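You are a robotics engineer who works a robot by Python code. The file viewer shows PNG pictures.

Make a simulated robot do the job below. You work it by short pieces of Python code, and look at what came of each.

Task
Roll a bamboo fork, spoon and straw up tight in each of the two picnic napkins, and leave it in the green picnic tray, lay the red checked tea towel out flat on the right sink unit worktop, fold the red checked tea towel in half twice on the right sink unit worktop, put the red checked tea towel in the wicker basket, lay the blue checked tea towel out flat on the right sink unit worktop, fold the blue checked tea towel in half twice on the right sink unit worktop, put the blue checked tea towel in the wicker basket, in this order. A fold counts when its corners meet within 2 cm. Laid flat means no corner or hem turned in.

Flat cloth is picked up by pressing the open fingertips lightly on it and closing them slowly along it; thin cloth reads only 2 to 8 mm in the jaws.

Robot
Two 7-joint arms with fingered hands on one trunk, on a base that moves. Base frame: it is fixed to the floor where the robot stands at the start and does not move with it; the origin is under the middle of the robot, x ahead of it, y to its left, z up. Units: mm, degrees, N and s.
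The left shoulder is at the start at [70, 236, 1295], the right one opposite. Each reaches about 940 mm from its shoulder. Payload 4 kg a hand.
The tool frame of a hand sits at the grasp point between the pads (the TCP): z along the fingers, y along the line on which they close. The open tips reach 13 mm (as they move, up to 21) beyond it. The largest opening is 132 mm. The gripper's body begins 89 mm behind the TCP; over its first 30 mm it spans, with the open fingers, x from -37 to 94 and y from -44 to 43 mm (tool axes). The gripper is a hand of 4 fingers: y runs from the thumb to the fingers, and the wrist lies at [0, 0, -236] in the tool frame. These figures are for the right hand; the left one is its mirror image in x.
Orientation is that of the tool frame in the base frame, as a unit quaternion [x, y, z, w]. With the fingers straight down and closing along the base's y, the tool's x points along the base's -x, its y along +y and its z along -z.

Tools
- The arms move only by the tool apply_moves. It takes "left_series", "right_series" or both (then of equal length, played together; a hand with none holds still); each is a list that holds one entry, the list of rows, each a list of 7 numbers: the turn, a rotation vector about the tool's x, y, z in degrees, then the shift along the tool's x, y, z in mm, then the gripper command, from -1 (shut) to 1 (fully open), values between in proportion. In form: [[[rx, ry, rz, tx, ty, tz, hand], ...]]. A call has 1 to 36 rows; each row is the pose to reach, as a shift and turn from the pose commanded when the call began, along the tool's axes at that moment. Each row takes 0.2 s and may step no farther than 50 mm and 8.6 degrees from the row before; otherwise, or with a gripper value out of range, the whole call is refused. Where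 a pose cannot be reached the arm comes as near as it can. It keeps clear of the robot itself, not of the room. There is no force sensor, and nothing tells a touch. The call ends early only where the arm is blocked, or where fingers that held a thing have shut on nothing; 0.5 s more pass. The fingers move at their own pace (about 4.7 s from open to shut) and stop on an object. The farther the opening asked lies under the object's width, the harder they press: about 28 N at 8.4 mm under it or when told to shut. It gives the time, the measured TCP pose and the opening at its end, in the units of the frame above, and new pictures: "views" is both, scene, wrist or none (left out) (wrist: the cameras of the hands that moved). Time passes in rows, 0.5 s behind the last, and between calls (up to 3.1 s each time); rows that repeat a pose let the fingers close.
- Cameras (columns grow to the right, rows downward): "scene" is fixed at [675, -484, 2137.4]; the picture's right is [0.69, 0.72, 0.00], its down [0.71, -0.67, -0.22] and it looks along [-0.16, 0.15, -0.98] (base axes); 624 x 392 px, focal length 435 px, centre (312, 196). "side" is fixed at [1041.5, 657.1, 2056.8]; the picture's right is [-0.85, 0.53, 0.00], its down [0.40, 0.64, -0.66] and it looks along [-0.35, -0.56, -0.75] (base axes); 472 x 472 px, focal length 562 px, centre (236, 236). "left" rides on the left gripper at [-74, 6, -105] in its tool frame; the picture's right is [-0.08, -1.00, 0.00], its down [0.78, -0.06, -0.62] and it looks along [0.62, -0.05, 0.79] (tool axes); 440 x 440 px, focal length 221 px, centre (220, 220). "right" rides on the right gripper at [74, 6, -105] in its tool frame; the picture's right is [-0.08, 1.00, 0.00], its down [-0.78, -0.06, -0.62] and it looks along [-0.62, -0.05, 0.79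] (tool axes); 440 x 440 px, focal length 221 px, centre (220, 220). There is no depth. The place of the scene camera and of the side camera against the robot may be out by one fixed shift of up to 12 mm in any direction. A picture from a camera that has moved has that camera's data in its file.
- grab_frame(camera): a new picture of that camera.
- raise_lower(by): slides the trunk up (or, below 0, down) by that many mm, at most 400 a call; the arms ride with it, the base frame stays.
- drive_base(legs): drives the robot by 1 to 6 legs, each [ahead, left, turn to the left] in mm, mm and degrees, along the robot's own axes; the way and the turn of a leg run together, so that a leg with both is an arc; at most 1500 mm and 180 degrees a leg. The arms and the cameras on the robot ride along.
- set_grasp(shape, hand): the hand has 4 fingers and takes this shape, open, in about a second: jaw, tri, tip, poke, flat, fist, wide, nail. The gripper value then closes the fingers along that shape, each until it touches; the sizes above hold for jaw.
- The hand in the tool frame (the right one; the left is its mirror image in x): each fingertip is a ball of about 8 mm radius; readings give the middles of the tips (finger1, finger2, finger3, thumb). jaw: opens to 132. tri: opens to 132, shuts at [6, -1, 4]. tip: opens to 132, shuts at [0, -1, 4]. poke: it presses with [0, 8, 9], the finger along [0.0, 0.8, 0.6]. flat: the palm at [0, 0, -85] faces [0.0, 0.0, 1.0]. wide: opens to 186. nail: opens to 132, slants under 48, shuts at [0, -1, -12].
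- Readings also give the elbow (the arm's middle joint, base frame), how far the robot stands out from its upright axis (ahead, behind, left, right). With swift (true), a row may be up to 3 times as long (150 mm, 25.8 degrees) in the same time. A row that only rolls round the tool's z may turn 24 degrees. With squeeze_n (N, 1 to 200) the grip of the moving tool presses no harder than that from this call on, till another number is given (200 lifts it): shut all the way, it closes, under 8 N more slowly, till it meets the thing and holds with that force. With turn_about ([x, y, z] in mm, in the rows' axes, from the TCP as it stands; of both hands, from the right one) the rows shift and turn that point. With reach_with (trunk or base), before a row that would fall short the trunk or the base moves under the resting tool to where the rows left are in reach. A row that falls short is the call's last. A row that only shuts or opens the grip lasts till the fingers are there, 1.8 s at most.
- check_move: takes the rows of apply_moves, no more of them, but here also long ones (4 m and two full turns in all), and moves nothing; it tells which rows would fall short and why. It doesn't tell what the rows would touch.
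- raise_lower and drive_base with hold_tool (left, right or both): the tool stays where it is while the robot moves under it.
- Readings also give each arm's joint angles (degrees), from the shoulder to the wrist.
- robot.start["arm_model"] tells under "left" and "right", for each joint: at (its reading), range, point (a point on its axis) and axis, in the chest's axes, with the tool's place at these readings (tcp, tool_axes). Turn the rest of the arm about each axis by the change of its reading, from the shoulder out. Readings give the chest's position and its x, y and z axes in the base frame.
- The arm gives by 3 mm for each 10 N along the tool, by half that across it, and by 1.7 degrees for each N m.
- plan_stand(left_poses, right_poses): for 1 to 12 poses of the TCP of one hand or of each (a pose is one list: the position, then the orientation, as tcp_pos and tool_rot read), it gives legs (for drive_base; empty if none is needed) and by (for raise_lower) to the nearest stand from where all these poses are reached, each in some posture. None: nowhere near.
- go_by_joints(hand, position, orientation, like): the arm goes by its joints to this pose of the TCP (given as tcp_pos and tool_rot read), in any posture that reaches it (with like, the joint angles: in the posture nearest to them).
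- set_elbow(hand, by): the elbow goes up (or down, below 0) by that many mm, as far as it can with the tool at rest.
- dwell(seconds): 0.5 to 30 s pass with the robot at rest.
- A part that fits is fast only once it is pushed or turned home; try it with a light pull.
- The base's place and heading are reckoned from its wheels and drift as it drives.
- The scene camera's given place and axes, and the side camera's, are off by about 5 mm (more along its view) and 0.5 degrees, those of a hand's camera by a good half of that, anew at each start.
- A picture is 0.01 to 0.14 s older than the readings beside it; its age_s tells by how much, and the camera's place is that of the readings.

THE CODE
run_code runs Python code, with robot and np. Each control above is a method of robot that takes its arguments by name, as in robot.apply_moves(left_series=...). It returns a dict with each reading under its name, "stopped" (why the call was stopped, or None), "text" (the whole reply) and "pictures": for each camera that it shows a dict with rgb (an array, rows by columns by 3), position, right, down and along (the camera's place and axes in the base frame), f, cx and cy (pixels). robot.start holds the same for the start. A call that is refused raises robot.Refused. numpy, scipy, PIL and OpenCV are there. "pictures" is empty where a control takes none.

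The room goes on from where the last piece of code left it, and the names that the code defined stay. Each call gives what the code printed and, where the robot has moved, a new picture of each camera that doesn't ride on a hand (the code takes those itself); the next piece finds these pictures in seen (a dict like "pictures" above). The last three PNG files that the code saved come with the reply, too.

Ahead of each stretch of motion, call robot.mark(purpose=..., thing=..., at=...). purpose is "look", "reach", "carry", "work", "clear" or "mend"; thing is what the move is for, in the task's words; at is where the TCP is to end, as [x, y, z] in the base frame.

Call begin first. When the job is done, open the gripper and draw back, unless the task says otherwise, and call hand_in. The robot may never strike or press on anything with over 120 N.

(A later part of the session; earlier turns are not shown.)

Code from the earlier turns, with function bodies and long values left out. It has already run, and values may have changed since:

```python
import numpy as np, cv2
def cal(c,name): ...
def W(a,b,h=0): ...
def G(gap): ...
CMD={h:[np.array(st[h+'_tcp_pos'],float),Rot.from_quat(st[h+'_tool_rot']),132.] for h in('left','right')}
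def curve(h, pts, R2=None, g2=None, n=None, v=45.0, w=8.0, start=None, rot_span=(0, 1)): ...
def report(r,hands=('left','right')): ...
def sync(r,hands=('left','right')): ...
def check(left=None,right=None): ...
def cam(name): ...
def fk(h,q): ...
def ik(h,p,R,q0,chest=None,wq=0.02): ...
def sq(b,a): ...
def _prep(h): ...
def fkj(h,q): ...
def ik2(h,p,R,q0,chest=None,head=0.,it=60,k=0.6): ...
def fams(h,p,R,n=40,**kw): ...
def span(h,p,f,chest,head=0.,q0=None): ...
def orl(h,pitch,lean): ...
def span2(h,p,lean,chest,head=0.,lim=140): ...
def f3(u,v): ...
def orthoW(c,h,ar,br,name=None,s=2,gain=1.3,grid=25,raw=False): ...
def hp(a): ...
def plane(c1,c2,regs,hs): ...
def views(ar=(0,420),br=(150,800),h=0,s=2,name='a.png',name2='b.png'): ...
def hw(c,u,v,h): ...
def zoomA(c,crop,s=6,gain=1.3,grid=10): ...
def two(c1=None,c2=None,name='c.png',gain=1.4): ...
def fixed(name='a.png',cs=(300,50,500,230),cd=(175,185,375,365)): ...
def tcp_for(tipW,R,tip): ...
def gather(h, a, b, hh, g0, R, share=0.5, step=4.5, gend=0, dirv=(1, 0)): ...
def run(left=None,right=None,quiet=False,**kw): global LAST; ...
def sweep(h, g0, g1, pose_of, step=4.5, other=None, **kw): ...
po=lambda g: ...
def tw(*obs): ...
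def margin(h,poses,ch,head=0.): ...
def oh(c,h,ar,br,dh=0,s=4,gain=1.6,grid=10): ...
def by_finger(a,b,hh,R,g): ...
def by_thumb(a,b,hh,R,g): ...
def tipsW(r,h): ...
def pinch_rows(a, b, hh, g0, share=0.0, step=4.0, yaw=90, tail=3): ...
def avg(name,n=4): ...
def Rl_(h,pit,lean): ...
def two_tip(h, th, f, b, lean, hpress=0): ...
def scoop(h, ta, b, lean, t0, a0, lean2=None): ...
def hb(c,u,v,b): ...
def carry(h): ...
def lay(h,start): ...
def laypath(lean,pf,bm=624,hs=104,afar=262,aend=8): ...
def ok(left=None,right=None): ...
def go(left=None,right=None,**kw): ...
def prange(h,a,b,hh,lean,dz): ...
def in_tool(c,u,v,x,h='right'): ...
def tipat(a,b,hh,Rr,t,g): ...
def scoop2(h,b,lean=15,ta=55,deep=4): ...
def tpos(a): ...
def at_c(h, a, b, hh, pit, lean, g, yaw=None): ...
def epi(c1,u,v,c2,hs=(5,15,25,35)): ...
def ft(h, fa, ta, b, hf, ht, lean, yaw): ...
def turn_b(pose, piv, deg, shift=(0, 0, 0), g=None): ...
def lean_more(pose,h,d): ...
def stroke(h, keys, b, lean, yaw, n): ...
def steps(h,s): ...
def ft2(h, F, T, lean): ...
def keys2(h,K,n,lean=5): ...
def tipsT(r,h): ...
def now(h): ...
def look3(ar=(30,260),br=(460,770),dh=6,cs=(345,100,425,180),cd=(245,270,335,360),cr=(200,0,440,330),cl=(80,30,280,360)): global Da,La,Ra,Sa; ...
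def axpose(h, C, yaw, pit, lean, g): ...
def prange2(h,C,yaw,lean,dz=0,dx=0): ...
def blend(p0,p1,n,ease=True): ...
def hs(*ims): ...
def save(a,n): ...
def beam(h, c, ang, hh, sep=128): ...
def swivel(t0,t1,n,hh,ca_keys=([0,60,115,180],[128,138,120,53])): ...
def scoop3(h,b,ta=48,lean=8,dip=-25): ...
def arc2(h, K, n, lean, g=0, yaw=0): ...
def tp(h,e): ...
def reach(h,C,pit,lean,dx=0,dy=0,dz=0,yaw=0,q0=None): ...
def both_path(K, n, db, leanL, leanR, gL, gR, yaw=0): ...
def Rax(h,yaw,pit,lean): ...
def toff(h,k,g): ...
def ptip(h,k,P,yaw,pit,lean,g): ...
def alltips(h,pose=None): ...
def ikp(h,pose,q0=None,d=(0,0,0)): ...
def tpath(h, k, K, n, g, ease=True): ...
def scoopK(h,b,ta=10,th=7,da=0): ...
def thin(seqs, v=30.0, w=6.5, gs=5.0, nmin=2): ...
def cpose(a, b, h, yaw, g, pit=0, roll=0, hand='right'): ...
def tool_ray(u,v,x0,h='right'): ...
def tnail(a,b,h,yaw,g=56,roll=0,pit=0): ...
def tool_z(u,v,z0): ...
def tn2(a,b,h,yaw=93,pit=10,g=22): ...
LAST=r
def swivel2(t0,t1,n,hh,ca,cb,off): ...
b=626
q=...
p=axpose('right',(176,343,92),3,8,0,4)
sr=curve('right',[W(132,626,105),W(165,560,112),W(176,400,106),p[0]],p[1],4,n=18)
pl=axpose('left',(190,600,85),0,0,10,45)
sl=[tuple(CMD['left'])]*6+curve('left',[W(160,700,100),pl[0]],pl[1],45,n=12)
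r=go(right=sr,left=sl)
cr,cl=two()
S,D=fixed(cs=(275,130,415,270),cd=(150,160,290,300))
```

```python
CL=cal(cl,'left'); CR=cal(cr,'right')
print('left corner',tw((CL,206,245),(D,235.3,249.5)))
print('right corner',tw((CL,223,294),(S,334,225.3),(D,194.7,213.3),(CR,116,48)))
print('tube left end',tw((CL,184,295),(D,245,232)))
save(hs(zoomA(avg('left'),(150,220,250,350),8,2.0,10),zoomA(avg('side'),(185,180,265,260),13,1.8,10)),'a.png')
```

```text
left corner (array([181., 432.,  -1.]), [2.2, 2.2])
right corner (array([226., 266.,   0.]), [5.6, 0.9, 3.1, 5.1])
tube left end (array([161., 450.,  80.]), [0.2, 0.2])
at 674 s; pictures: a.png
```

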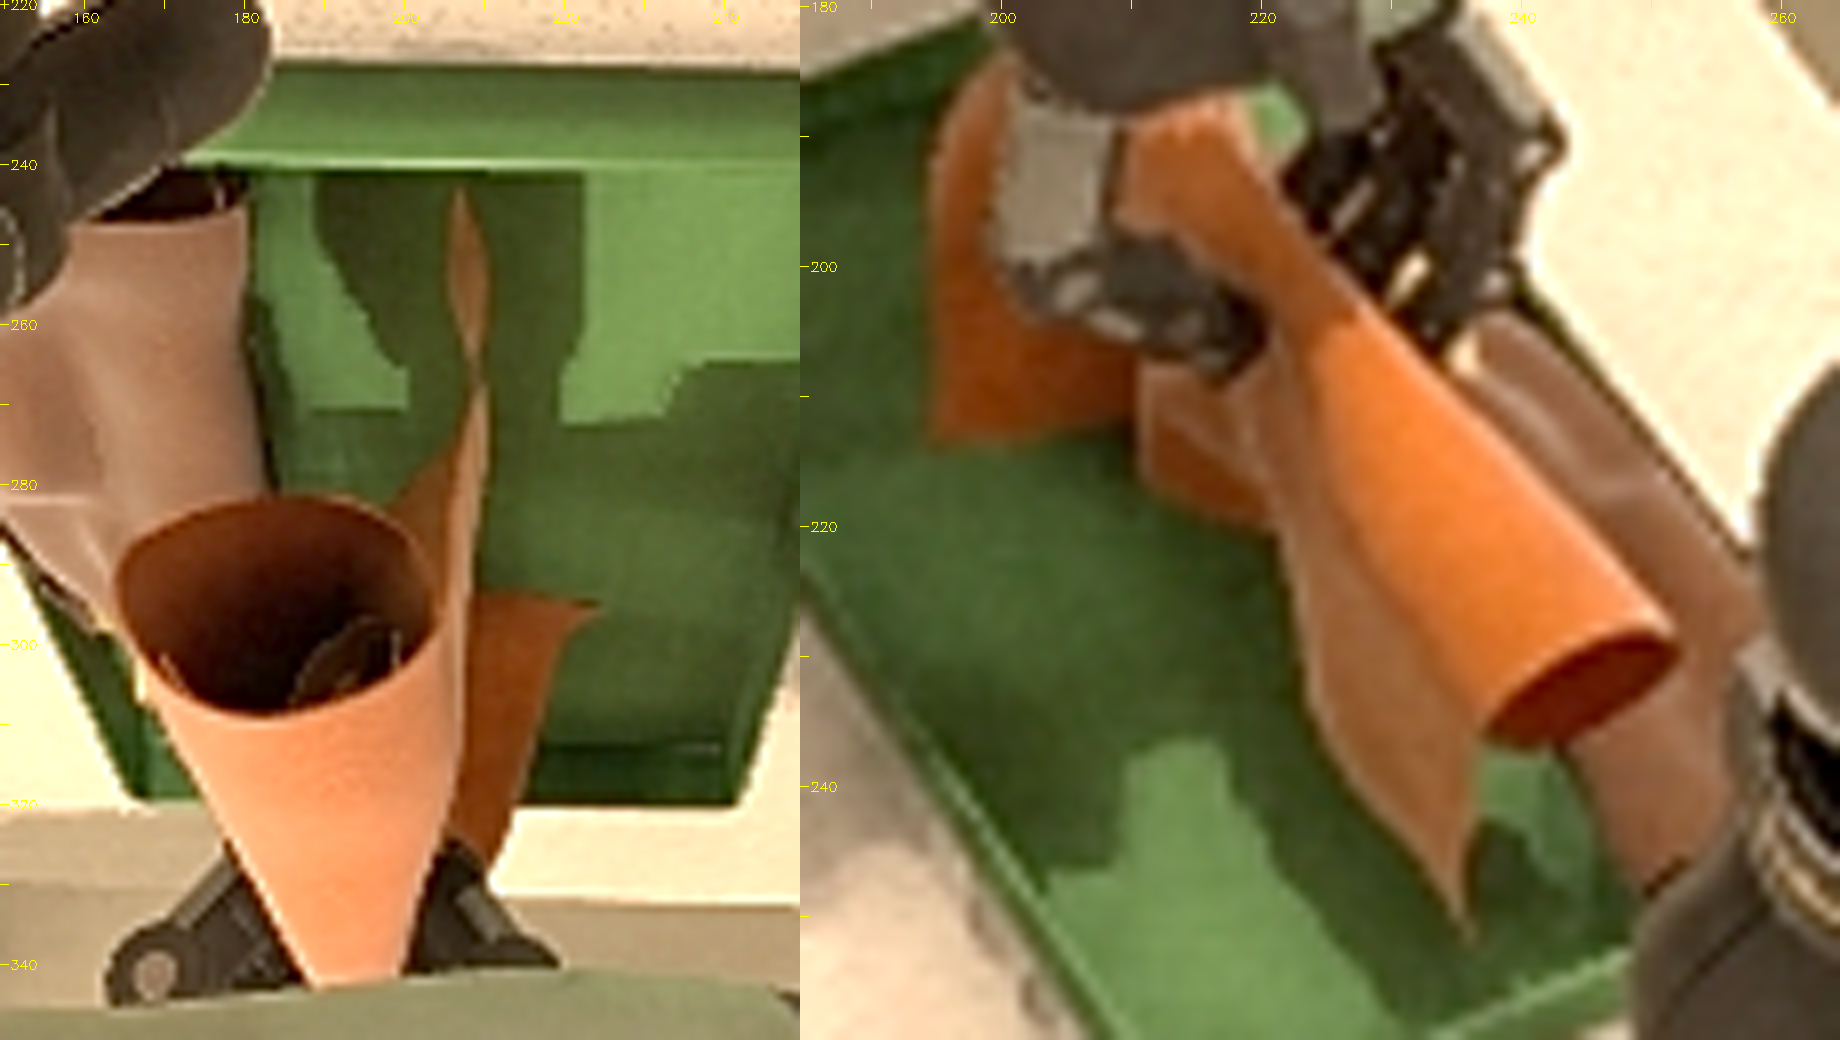

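```python
sr=arc2('right',[(176,343,92,8),(165,343,101,12),(150,343,98,16),(150,343,88,16)],7,0,4,yaw=2)
r=go(right=sr)
cr,cl=two()
S,D=fixed(cs=(275,130,415,270),cd=(150,160,290,300))
```

```text
right W [150.4 343.8  96. ] err [ 0.1  0.8 -0.1] rot err [ 0.1  0.  -0.1] gap 17.6 jaw
   tips [[23.3, 16.2, 4.3], [-0.3, 14.6, 4.6], [-23.2, 16.1, 4.9], [0.2, -14.3, 2.3]] tip h [96.3 95.6 95.7 89.9]
   q [114.6, 30.4, -127.2, 90.6, -74.6, 34.3, -32.7] elbow [362.1, -390.3, 1406.2]
t 679.3 chest [5.9, -0.8, 1292.9] stopped None
at 681 s; pictures: scene, side, c.png, a.png
```

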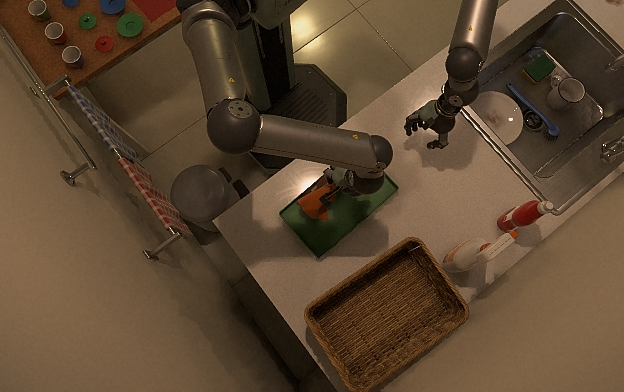

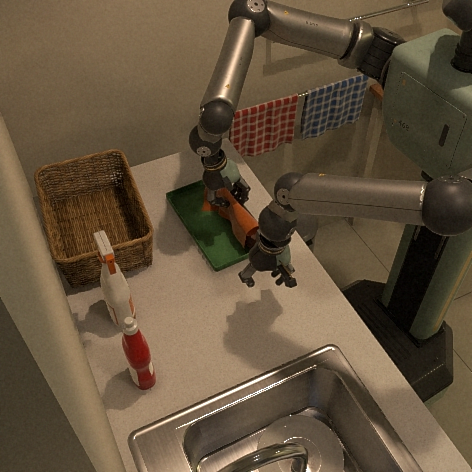

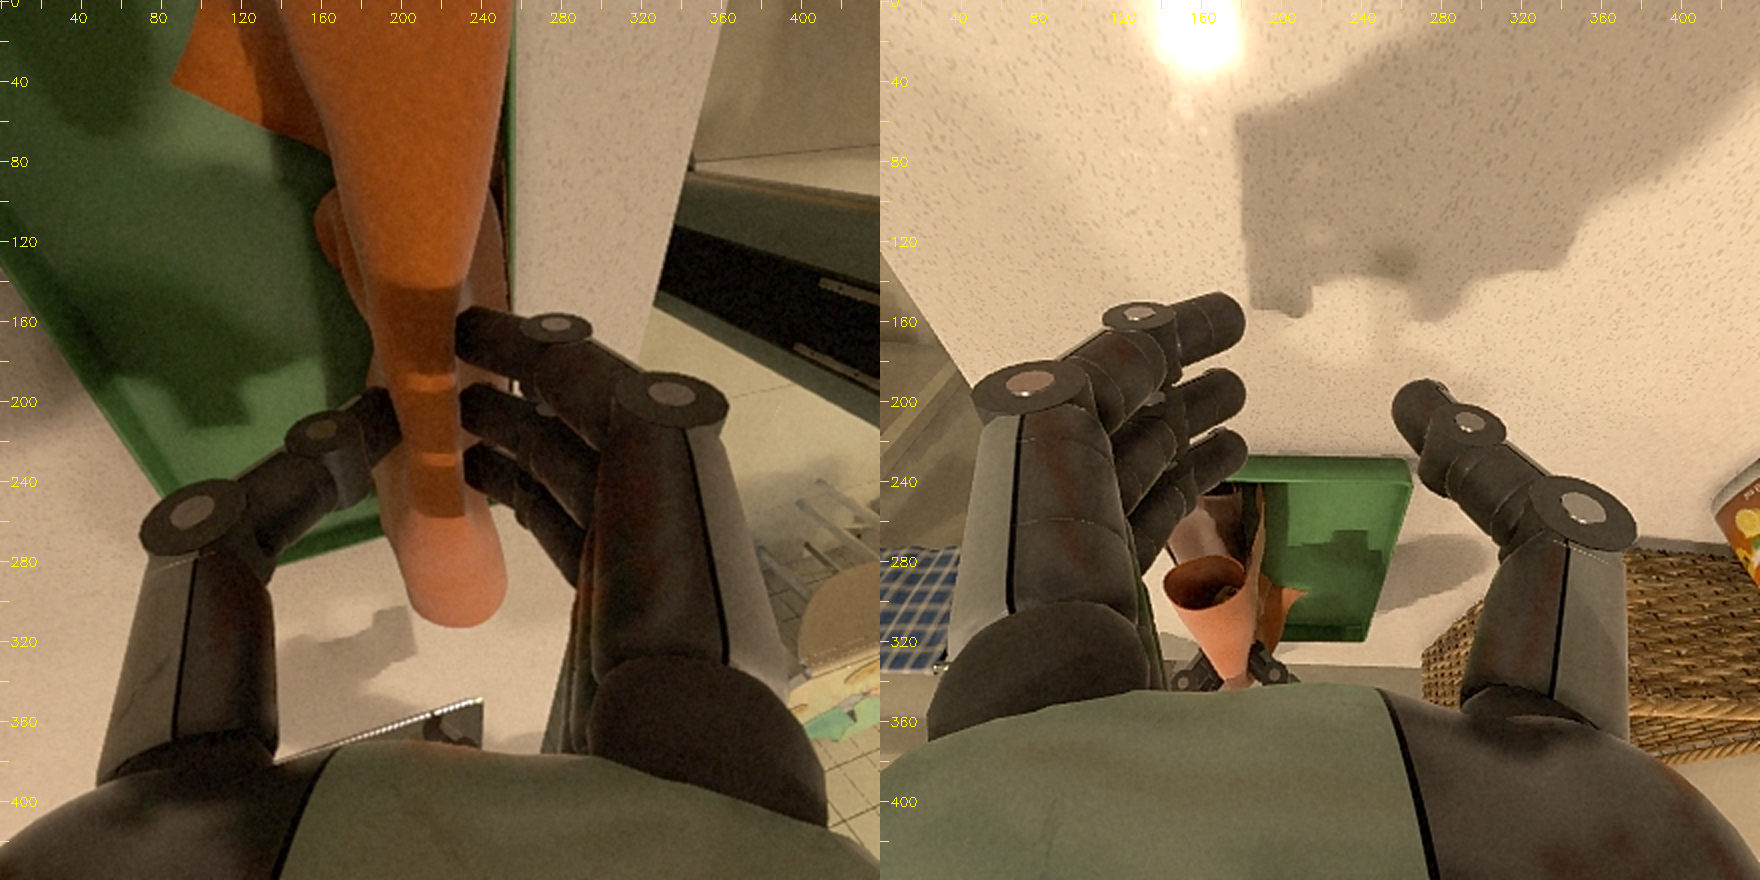

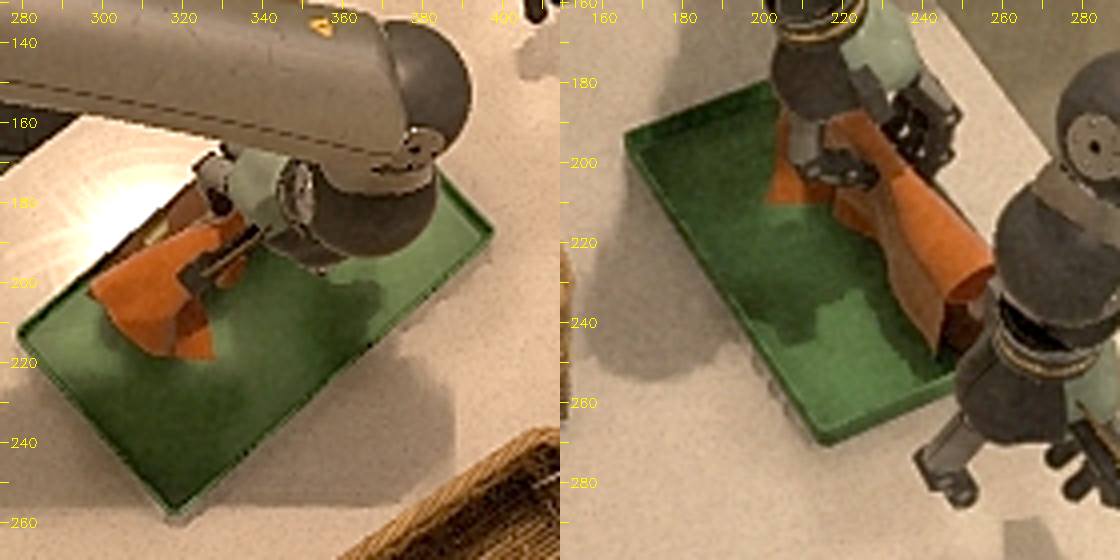

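```python
sr=arc2('right',[(150,343,88,16),(190,343,80,14),(220,343,60,12),(233,343,38,10)],11,0,4,yaw=1.5)
r=go(right=sr)
cr,cl=two()
S,D=fixed(cs=(275,130,415,270),cd=(150,160,290,300))
```

```text
right W [233.5 344.   46.3] err [0.7 1.  0.2] rot err [ 0.1  0.  -0. ] gap 17.6 jaw
   tips [[23.3, 16.2, 4.3], [-0.3, 14.6, 4.6], [-23.2, 16.1, 4.9], [0.2, -14.3, 2.3]] tip h [44.9 44.3 44.2 41.6]
   q [106.9, 23.2, -130.3, 72.3, -68.9, 32.2, -39.3] elbow [390.0, -351.1, 1368.9]
t 686.7 chest [6.0, -0.7, 1292.9] stopped None
at 688 s; pictures: scene, side, c.png, a.png
```

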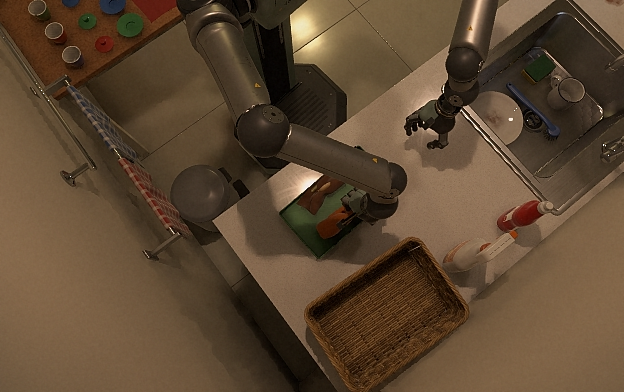

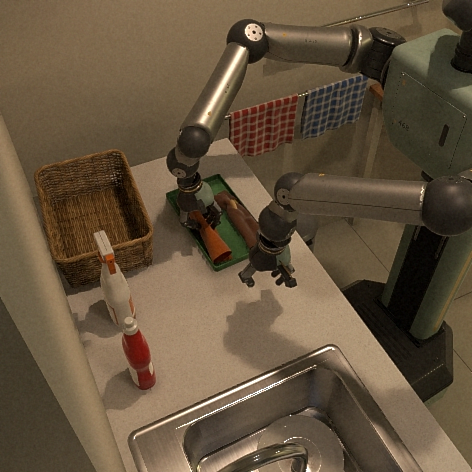

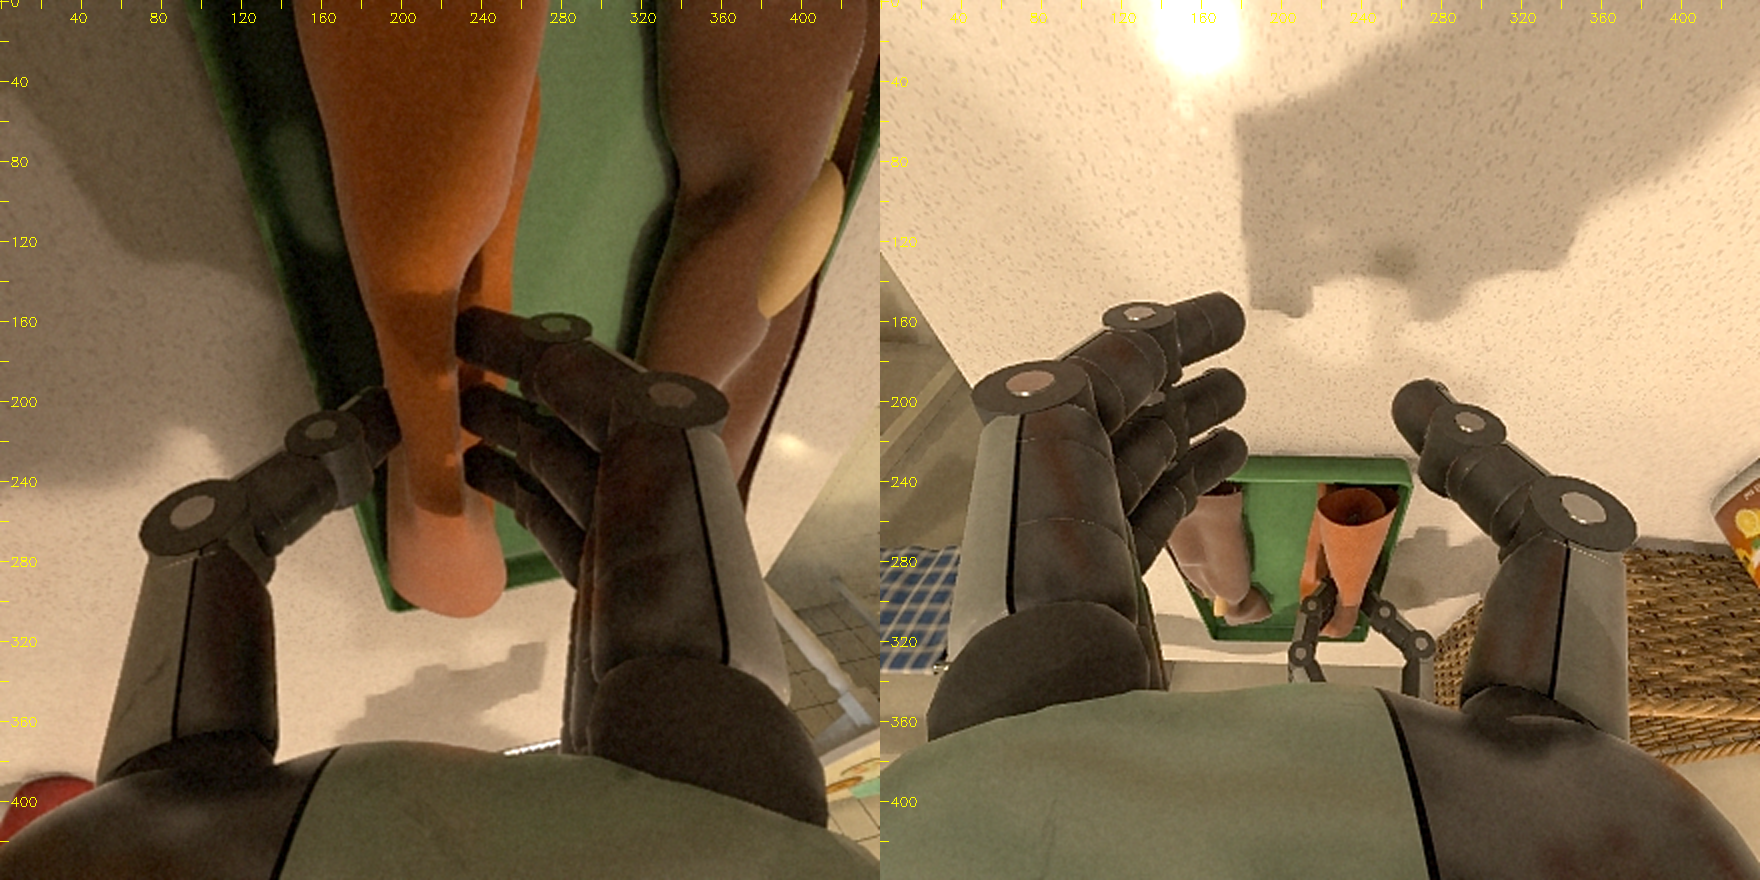

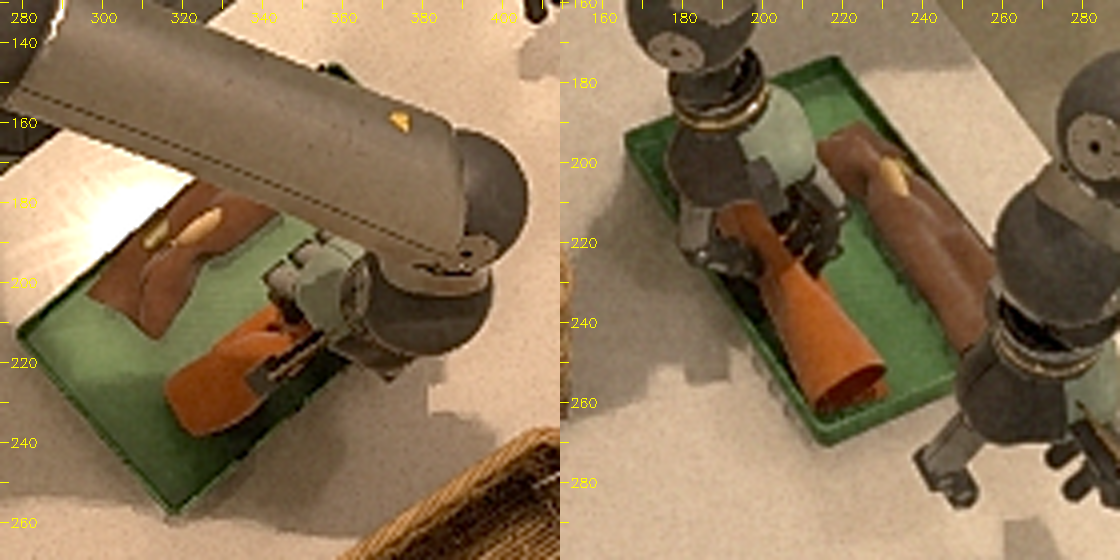

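```python
sr=arc2('right',[(233,343,38,10),(227,343,34,0),(216,343,29,-20)],6,0,4,yaw=1.5)
r=go(right=sr,quiet=True)
robot.mark(purpose='clear',thing='orange picnic napkin roll',at=[float(x) for x in W(200,330,85)])
sr=[axpose('right',(a_,343,h_),1.5,p_,0,g_) for a_,h_,p_,g_ in[(214,28,-20,24),(212,28,-20,30),(210,29,-19,36),(208,31,-18,42),(207,34,-16,48),(206,40,-13,54),(205,50,-9,58),(203,64,-5,58),(200,76,0,58),(198,82,0,58)]]
r=go(right=sr,squeeze_n=10)
cr,cl=two()
S,D=fixed(cs=(275,130,415,270),cd=(150,160,290,300))
```

```text
right W [195.9 343.4  91. ] err [-1.1  0.4  1. ] rot err [ 0.4  0.1 -0.1] gap 57.6 jaw
   tips [[23.2, 37.5, 5.6], [-0.1, 37.4, 4.6], [-23.0, 36.1, 5.6], [0.2, -37.6, 2.7]] tip h [85.2 86.1 85.1 88.6]
   q [113.5, 36.4, -122.1, 97.1, -69.9, 15.9, -27.5] elbow [347.9, -420.0, 1397.2]
t 695.7 chest [5.1, -1.2, 1294.2] stopped None
at 696 s; pictures: scene, side, c.png, a.png
```

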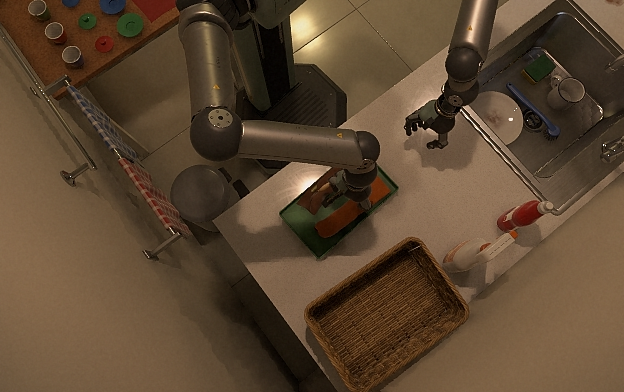

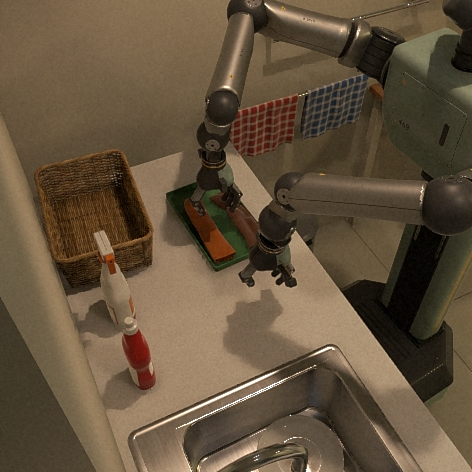

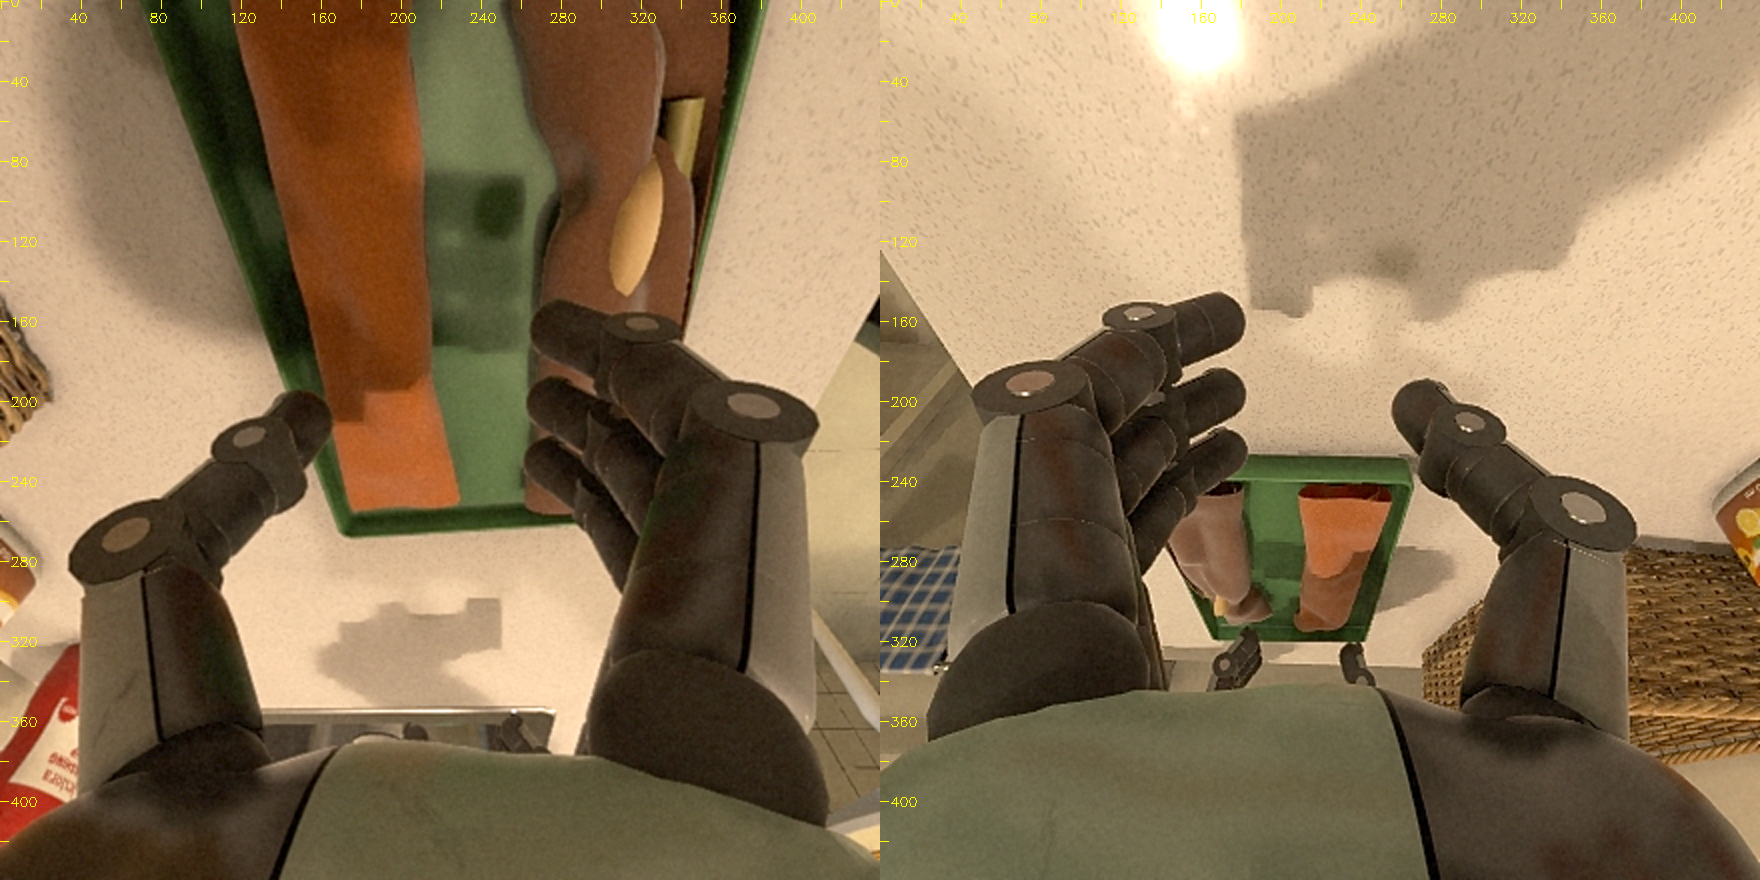

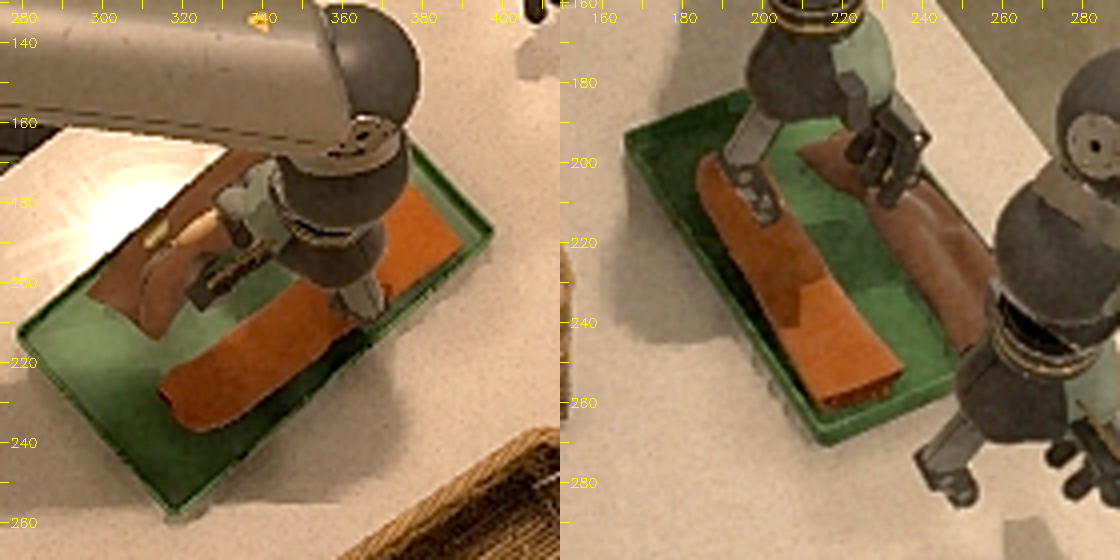

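```python
Sa=cal(avg('scene'),'scene'); Da=cal(avg('side'),'side'); ca=avg('right')
save(hs(orthoW(Sa,14,(60,290),(150,500),s=2.6,gain=1.8,grid=25),orthoW(Da,14,(60,290),(150,500),s=2.6,gain=1.6,grid=25)),'a.png')
save(oh(ca,'right',(60,290),(260,500),dh=14,s=4,gain=2.0),'b.png')
q0=np.array(LAST['right_joint angles'])
for yw in(60,120,160,170,180):
    e=ikp('right',axpose('right',(70,593,60),yw,0,0,10),q0); q0=e[2]; print(yw,e)
```

```text
60 (0.0, 19, array([ 109.,    6., -114.,  102.,  -65.,   14.,  -49.]))
120 (0.0, 20, array([ 110.,    5., -114.,  102.,  -64.,   15., -109.]))
160 (0.0, 25, array([ 113.,    4., -119.,  102.,  -59.,   17., -147.]))
170 (0.0, 17, array([ 116.,    2., -122.,  103.,  -54.,   19., -155.]))
180 (0.0, 9, array([ 119.,   -0., -127.,  104.,  -48.,   21., -163.]))
at 696 s; pictures: a.png, b.png
```

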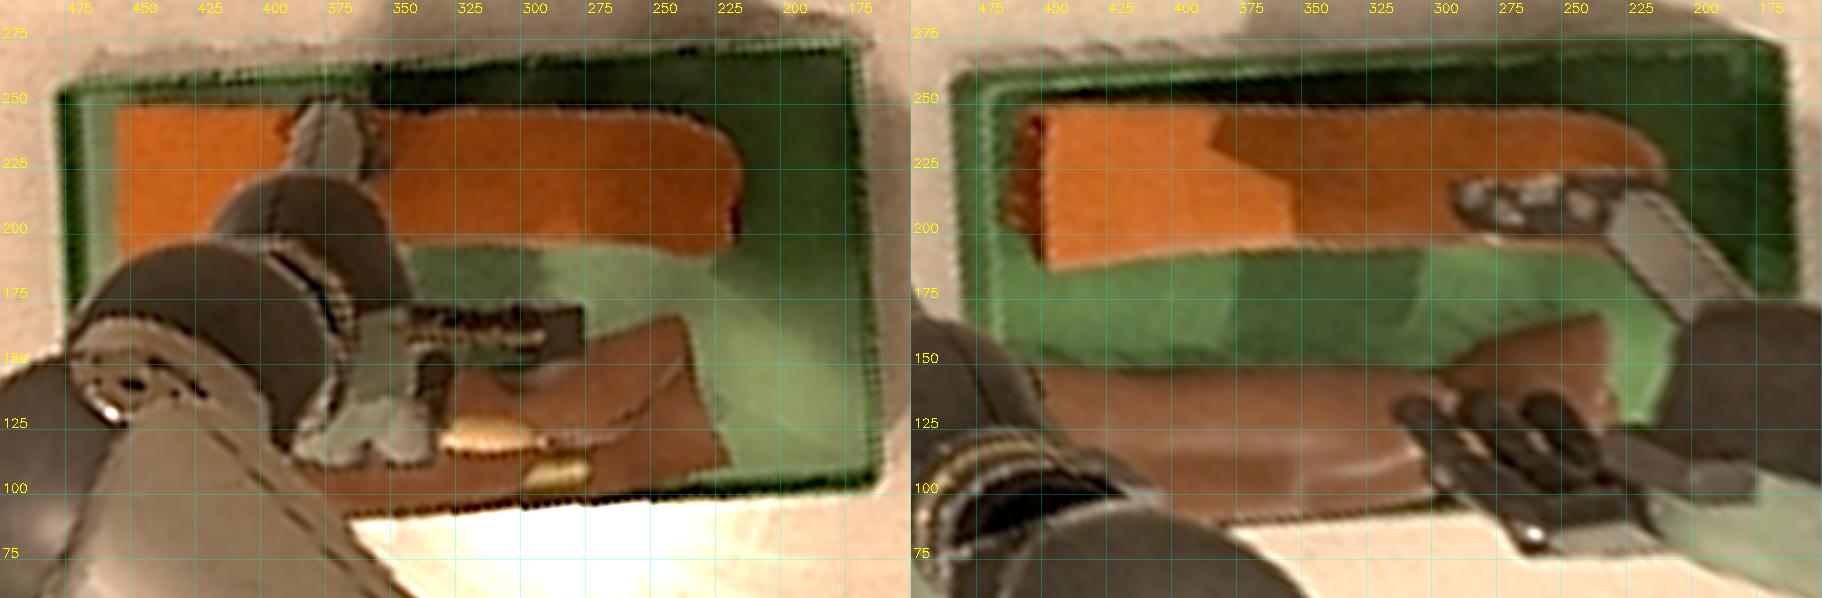

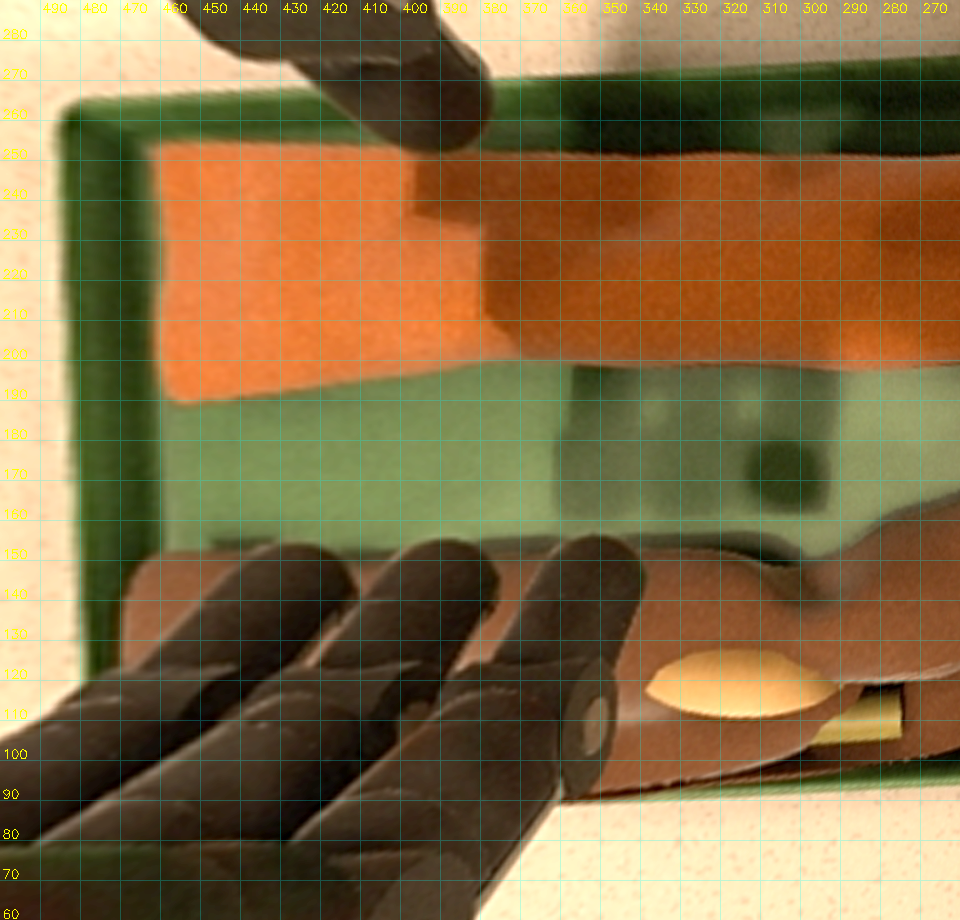

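```python
robot.mark(purpose='mend',thing='brown picnic napkin roll',at=[float(x) for x in W(133,376,20)])
b=376
sr=keys2('right',[now('right'),(112,b-8,62,180,b-4,58),(102,b-1,38,165,b+2,30),(102,b-1,22.5,165,b+2,13),(108,b-1,18,161,b+2,13),(114,b-1,13.5,156,b+1,13)],150,0)
pl=axpose('left',(70,810,95),0,0,8,45)
sl=curve('left',[W(150,700,105),pl[0]],pl[1],45,n=100); sl+=[pl]*50
r=go(**thin({'left':sl,'right':sr},v=26,gs=3.5),squeeze_n=7)
sr=[axpose('right',(134.5,b,13),3,0,0,g) for g in(20,15,10,4,4,4,4)]
r=go(right=sr); print(tipsT(r,'right'))
r=go(right=[axpose('right',(134.5,b,h_),3,0,0,4) for h_ in(15,18,23,29,36,44)])
cr,cl=two()
S,D=fixed(cs=(275,130,415,270),cd=(170,160,310,300))
```

```text
left W [ 68.1 811.9  97.7] err [-0.9  1.3  0.2] rot err [ 0.1  0.4 -0.1] gap 43.1 jaw
   tips [[-22.6, 29.3, 6.3], [-0.4, 30.1, 5.2], [22.9, 30.2, 6.5], [0.6, -31.9, 3.3]] tip h [88.1 92.4 94.6 94.6]
   q [119.7, 50.1, -125.1, 115.1, -64.5, 16.4, -32.8] elbow [289.0, 486.0, 1398.0]
right W [132.6 378.1  24.3] err [-1.6  2.1  3. ] rot err [-0.2  0.1 -0.3] gap 30.1 jaw
   tips [[23.3, 22.6, 3.8], [0.4, 21.9, 3.8], [-23.2, 22.0, 3.3], [0.4, -18.5, 1.9]] tip h [21.4 21.4 21.9 21.7]
   q [106.7, 34.9, -122.2, 105.7, -65.5, 9.2, -18.8] elbow [362.0, -412.1, 1363.9]
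t 699.3 chest [3.5, 0.6, 1293.4] stopped None
right W [132.1 377.9  23.8] err [-1.4  2.   2.8] rot err [0. 0. 0.] gap 19.8 jaw
   tips [[23.5, 17.5, 5.0], [0.3, 16.5, 3.5], [-22.6, 17.3, 4.9], [0.0, -16.3, 2.2]] tip h [18.8 20.3 18.9 21.6]
   q [106.9, 35.9, -122.2, 108.1, -64.9, 6.2, -17.5] elbow [358.8, -417.9, 1364.0]
t 701.4 chest [3.9, 0.6, 1293.4] stopped None
[[115.9 353.6  15.3]
 [115.6 376.8  16.8]
 [113.6 399.6  15.4]
 [148.4 378.8  18.1]]
right W [132.7 376.6  52.4] err [-0.8  0.6  0.4] rot err [ 0.2 -0.1  0. ] gap 16.5 jaw
   tips [[24.2, 15.7, 5.4], [-0.7, 16.9, 4.5], [-23.2, 14.8, 4.0], [0.5, -15.3, 3.3]] tip h [46.9 47.8 48.4 49.2]
   q [109.9, 37.1, -120.5, 109.7, -67.4, 8.6, -17.1] elbow [351.1, -422.9, 1379.0]
t 703.7 chest [4.7, 0.5, 1293.2] stopped None
at 704 s; pictures: scene, side, c.png, a.png
```

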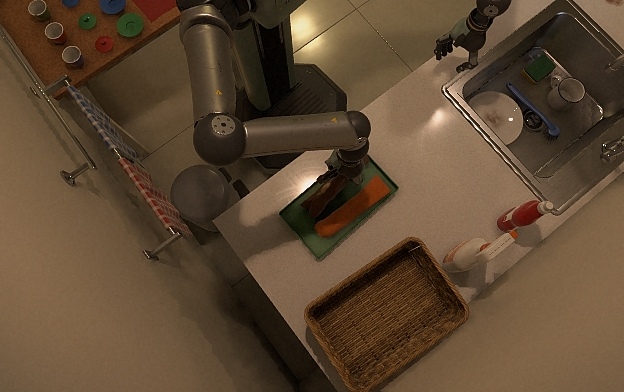

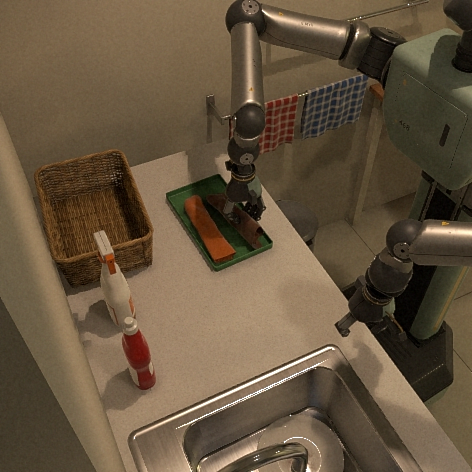

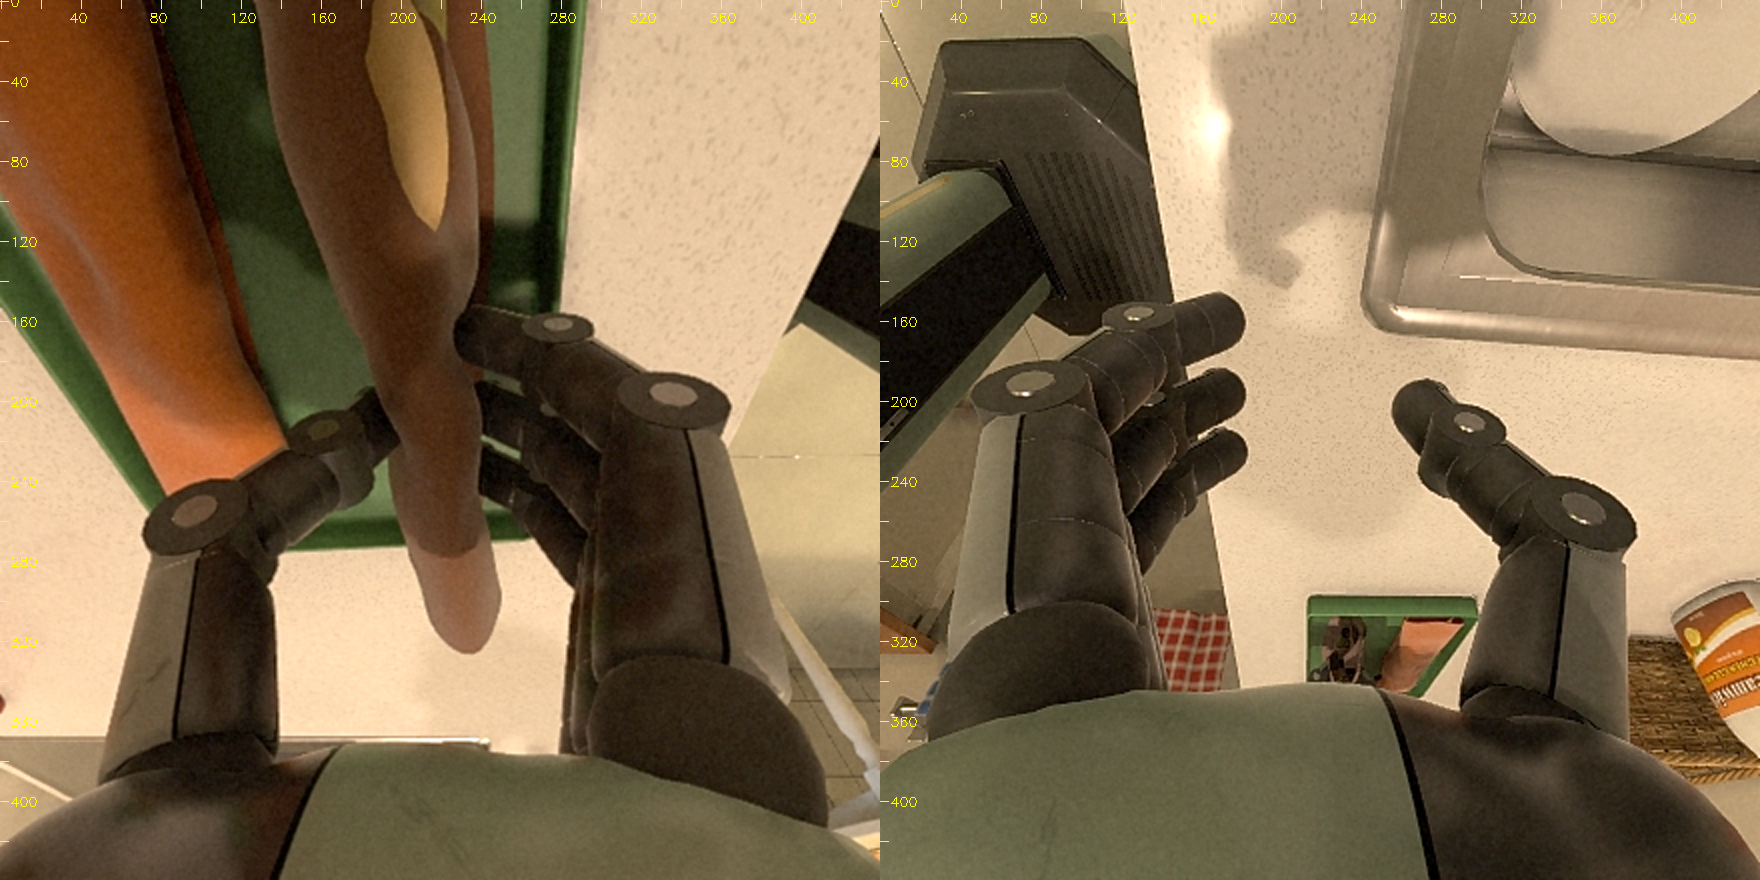

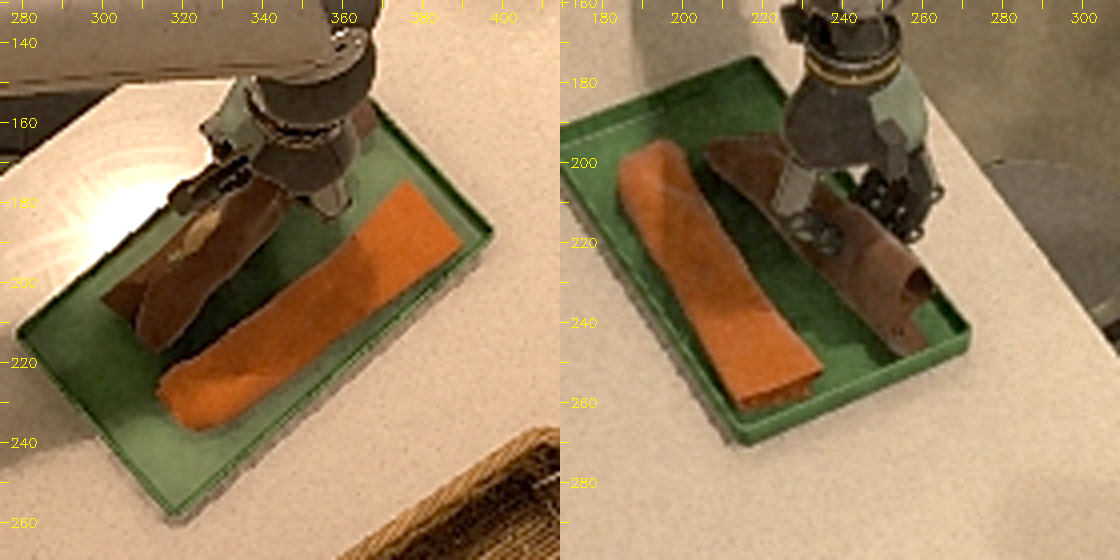

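```python
S,D=fixed(cs=(275,50,500,270),cd=(150,160,370,380))
two()
report(LAST)
```

```text
left W [ 68.6 811.7  97.5] err [-0.4  1.   0. ] rot err [ 0.1  0.4 -0.1] gap 43.1 jaw
   tips [[-22.6, 29.3, 6.3], [-0.4, 30.1, 5.2], [22.9, 30.2, 6.5], [0.6, -31.9, 3.3]] tip h [87.9 92.2 94.4 94.4]
   q [119.8, 50.2, -125.1, 115.2, -64.5, 16.4, -32.7] elbow [289.0, 486.0, 1398.0]
right W [132.7 376.6  52.4] err [-0.8  0.6  0.4] rot err [ 0.2 -0.1  0. ] gap 16.5 jaw
   tips [[24.2, 15.7, 5.4], [-0.7, 16.9, 4.5], [-23.2, 14.8, 4.0], [0.5, -15.3, 3.3]] tip h [46.9 47.8 48.4 49.2]
   q [109.9, 37.1, -120.5, 109.7, -67.4, 8.6, -17.1] elbow [351.1, -422.9, 1379.0]
t 703.7 chest [4.7, 0.5, 1293.2] stopped None
at 704 s; pictures: a.png, c.png
```

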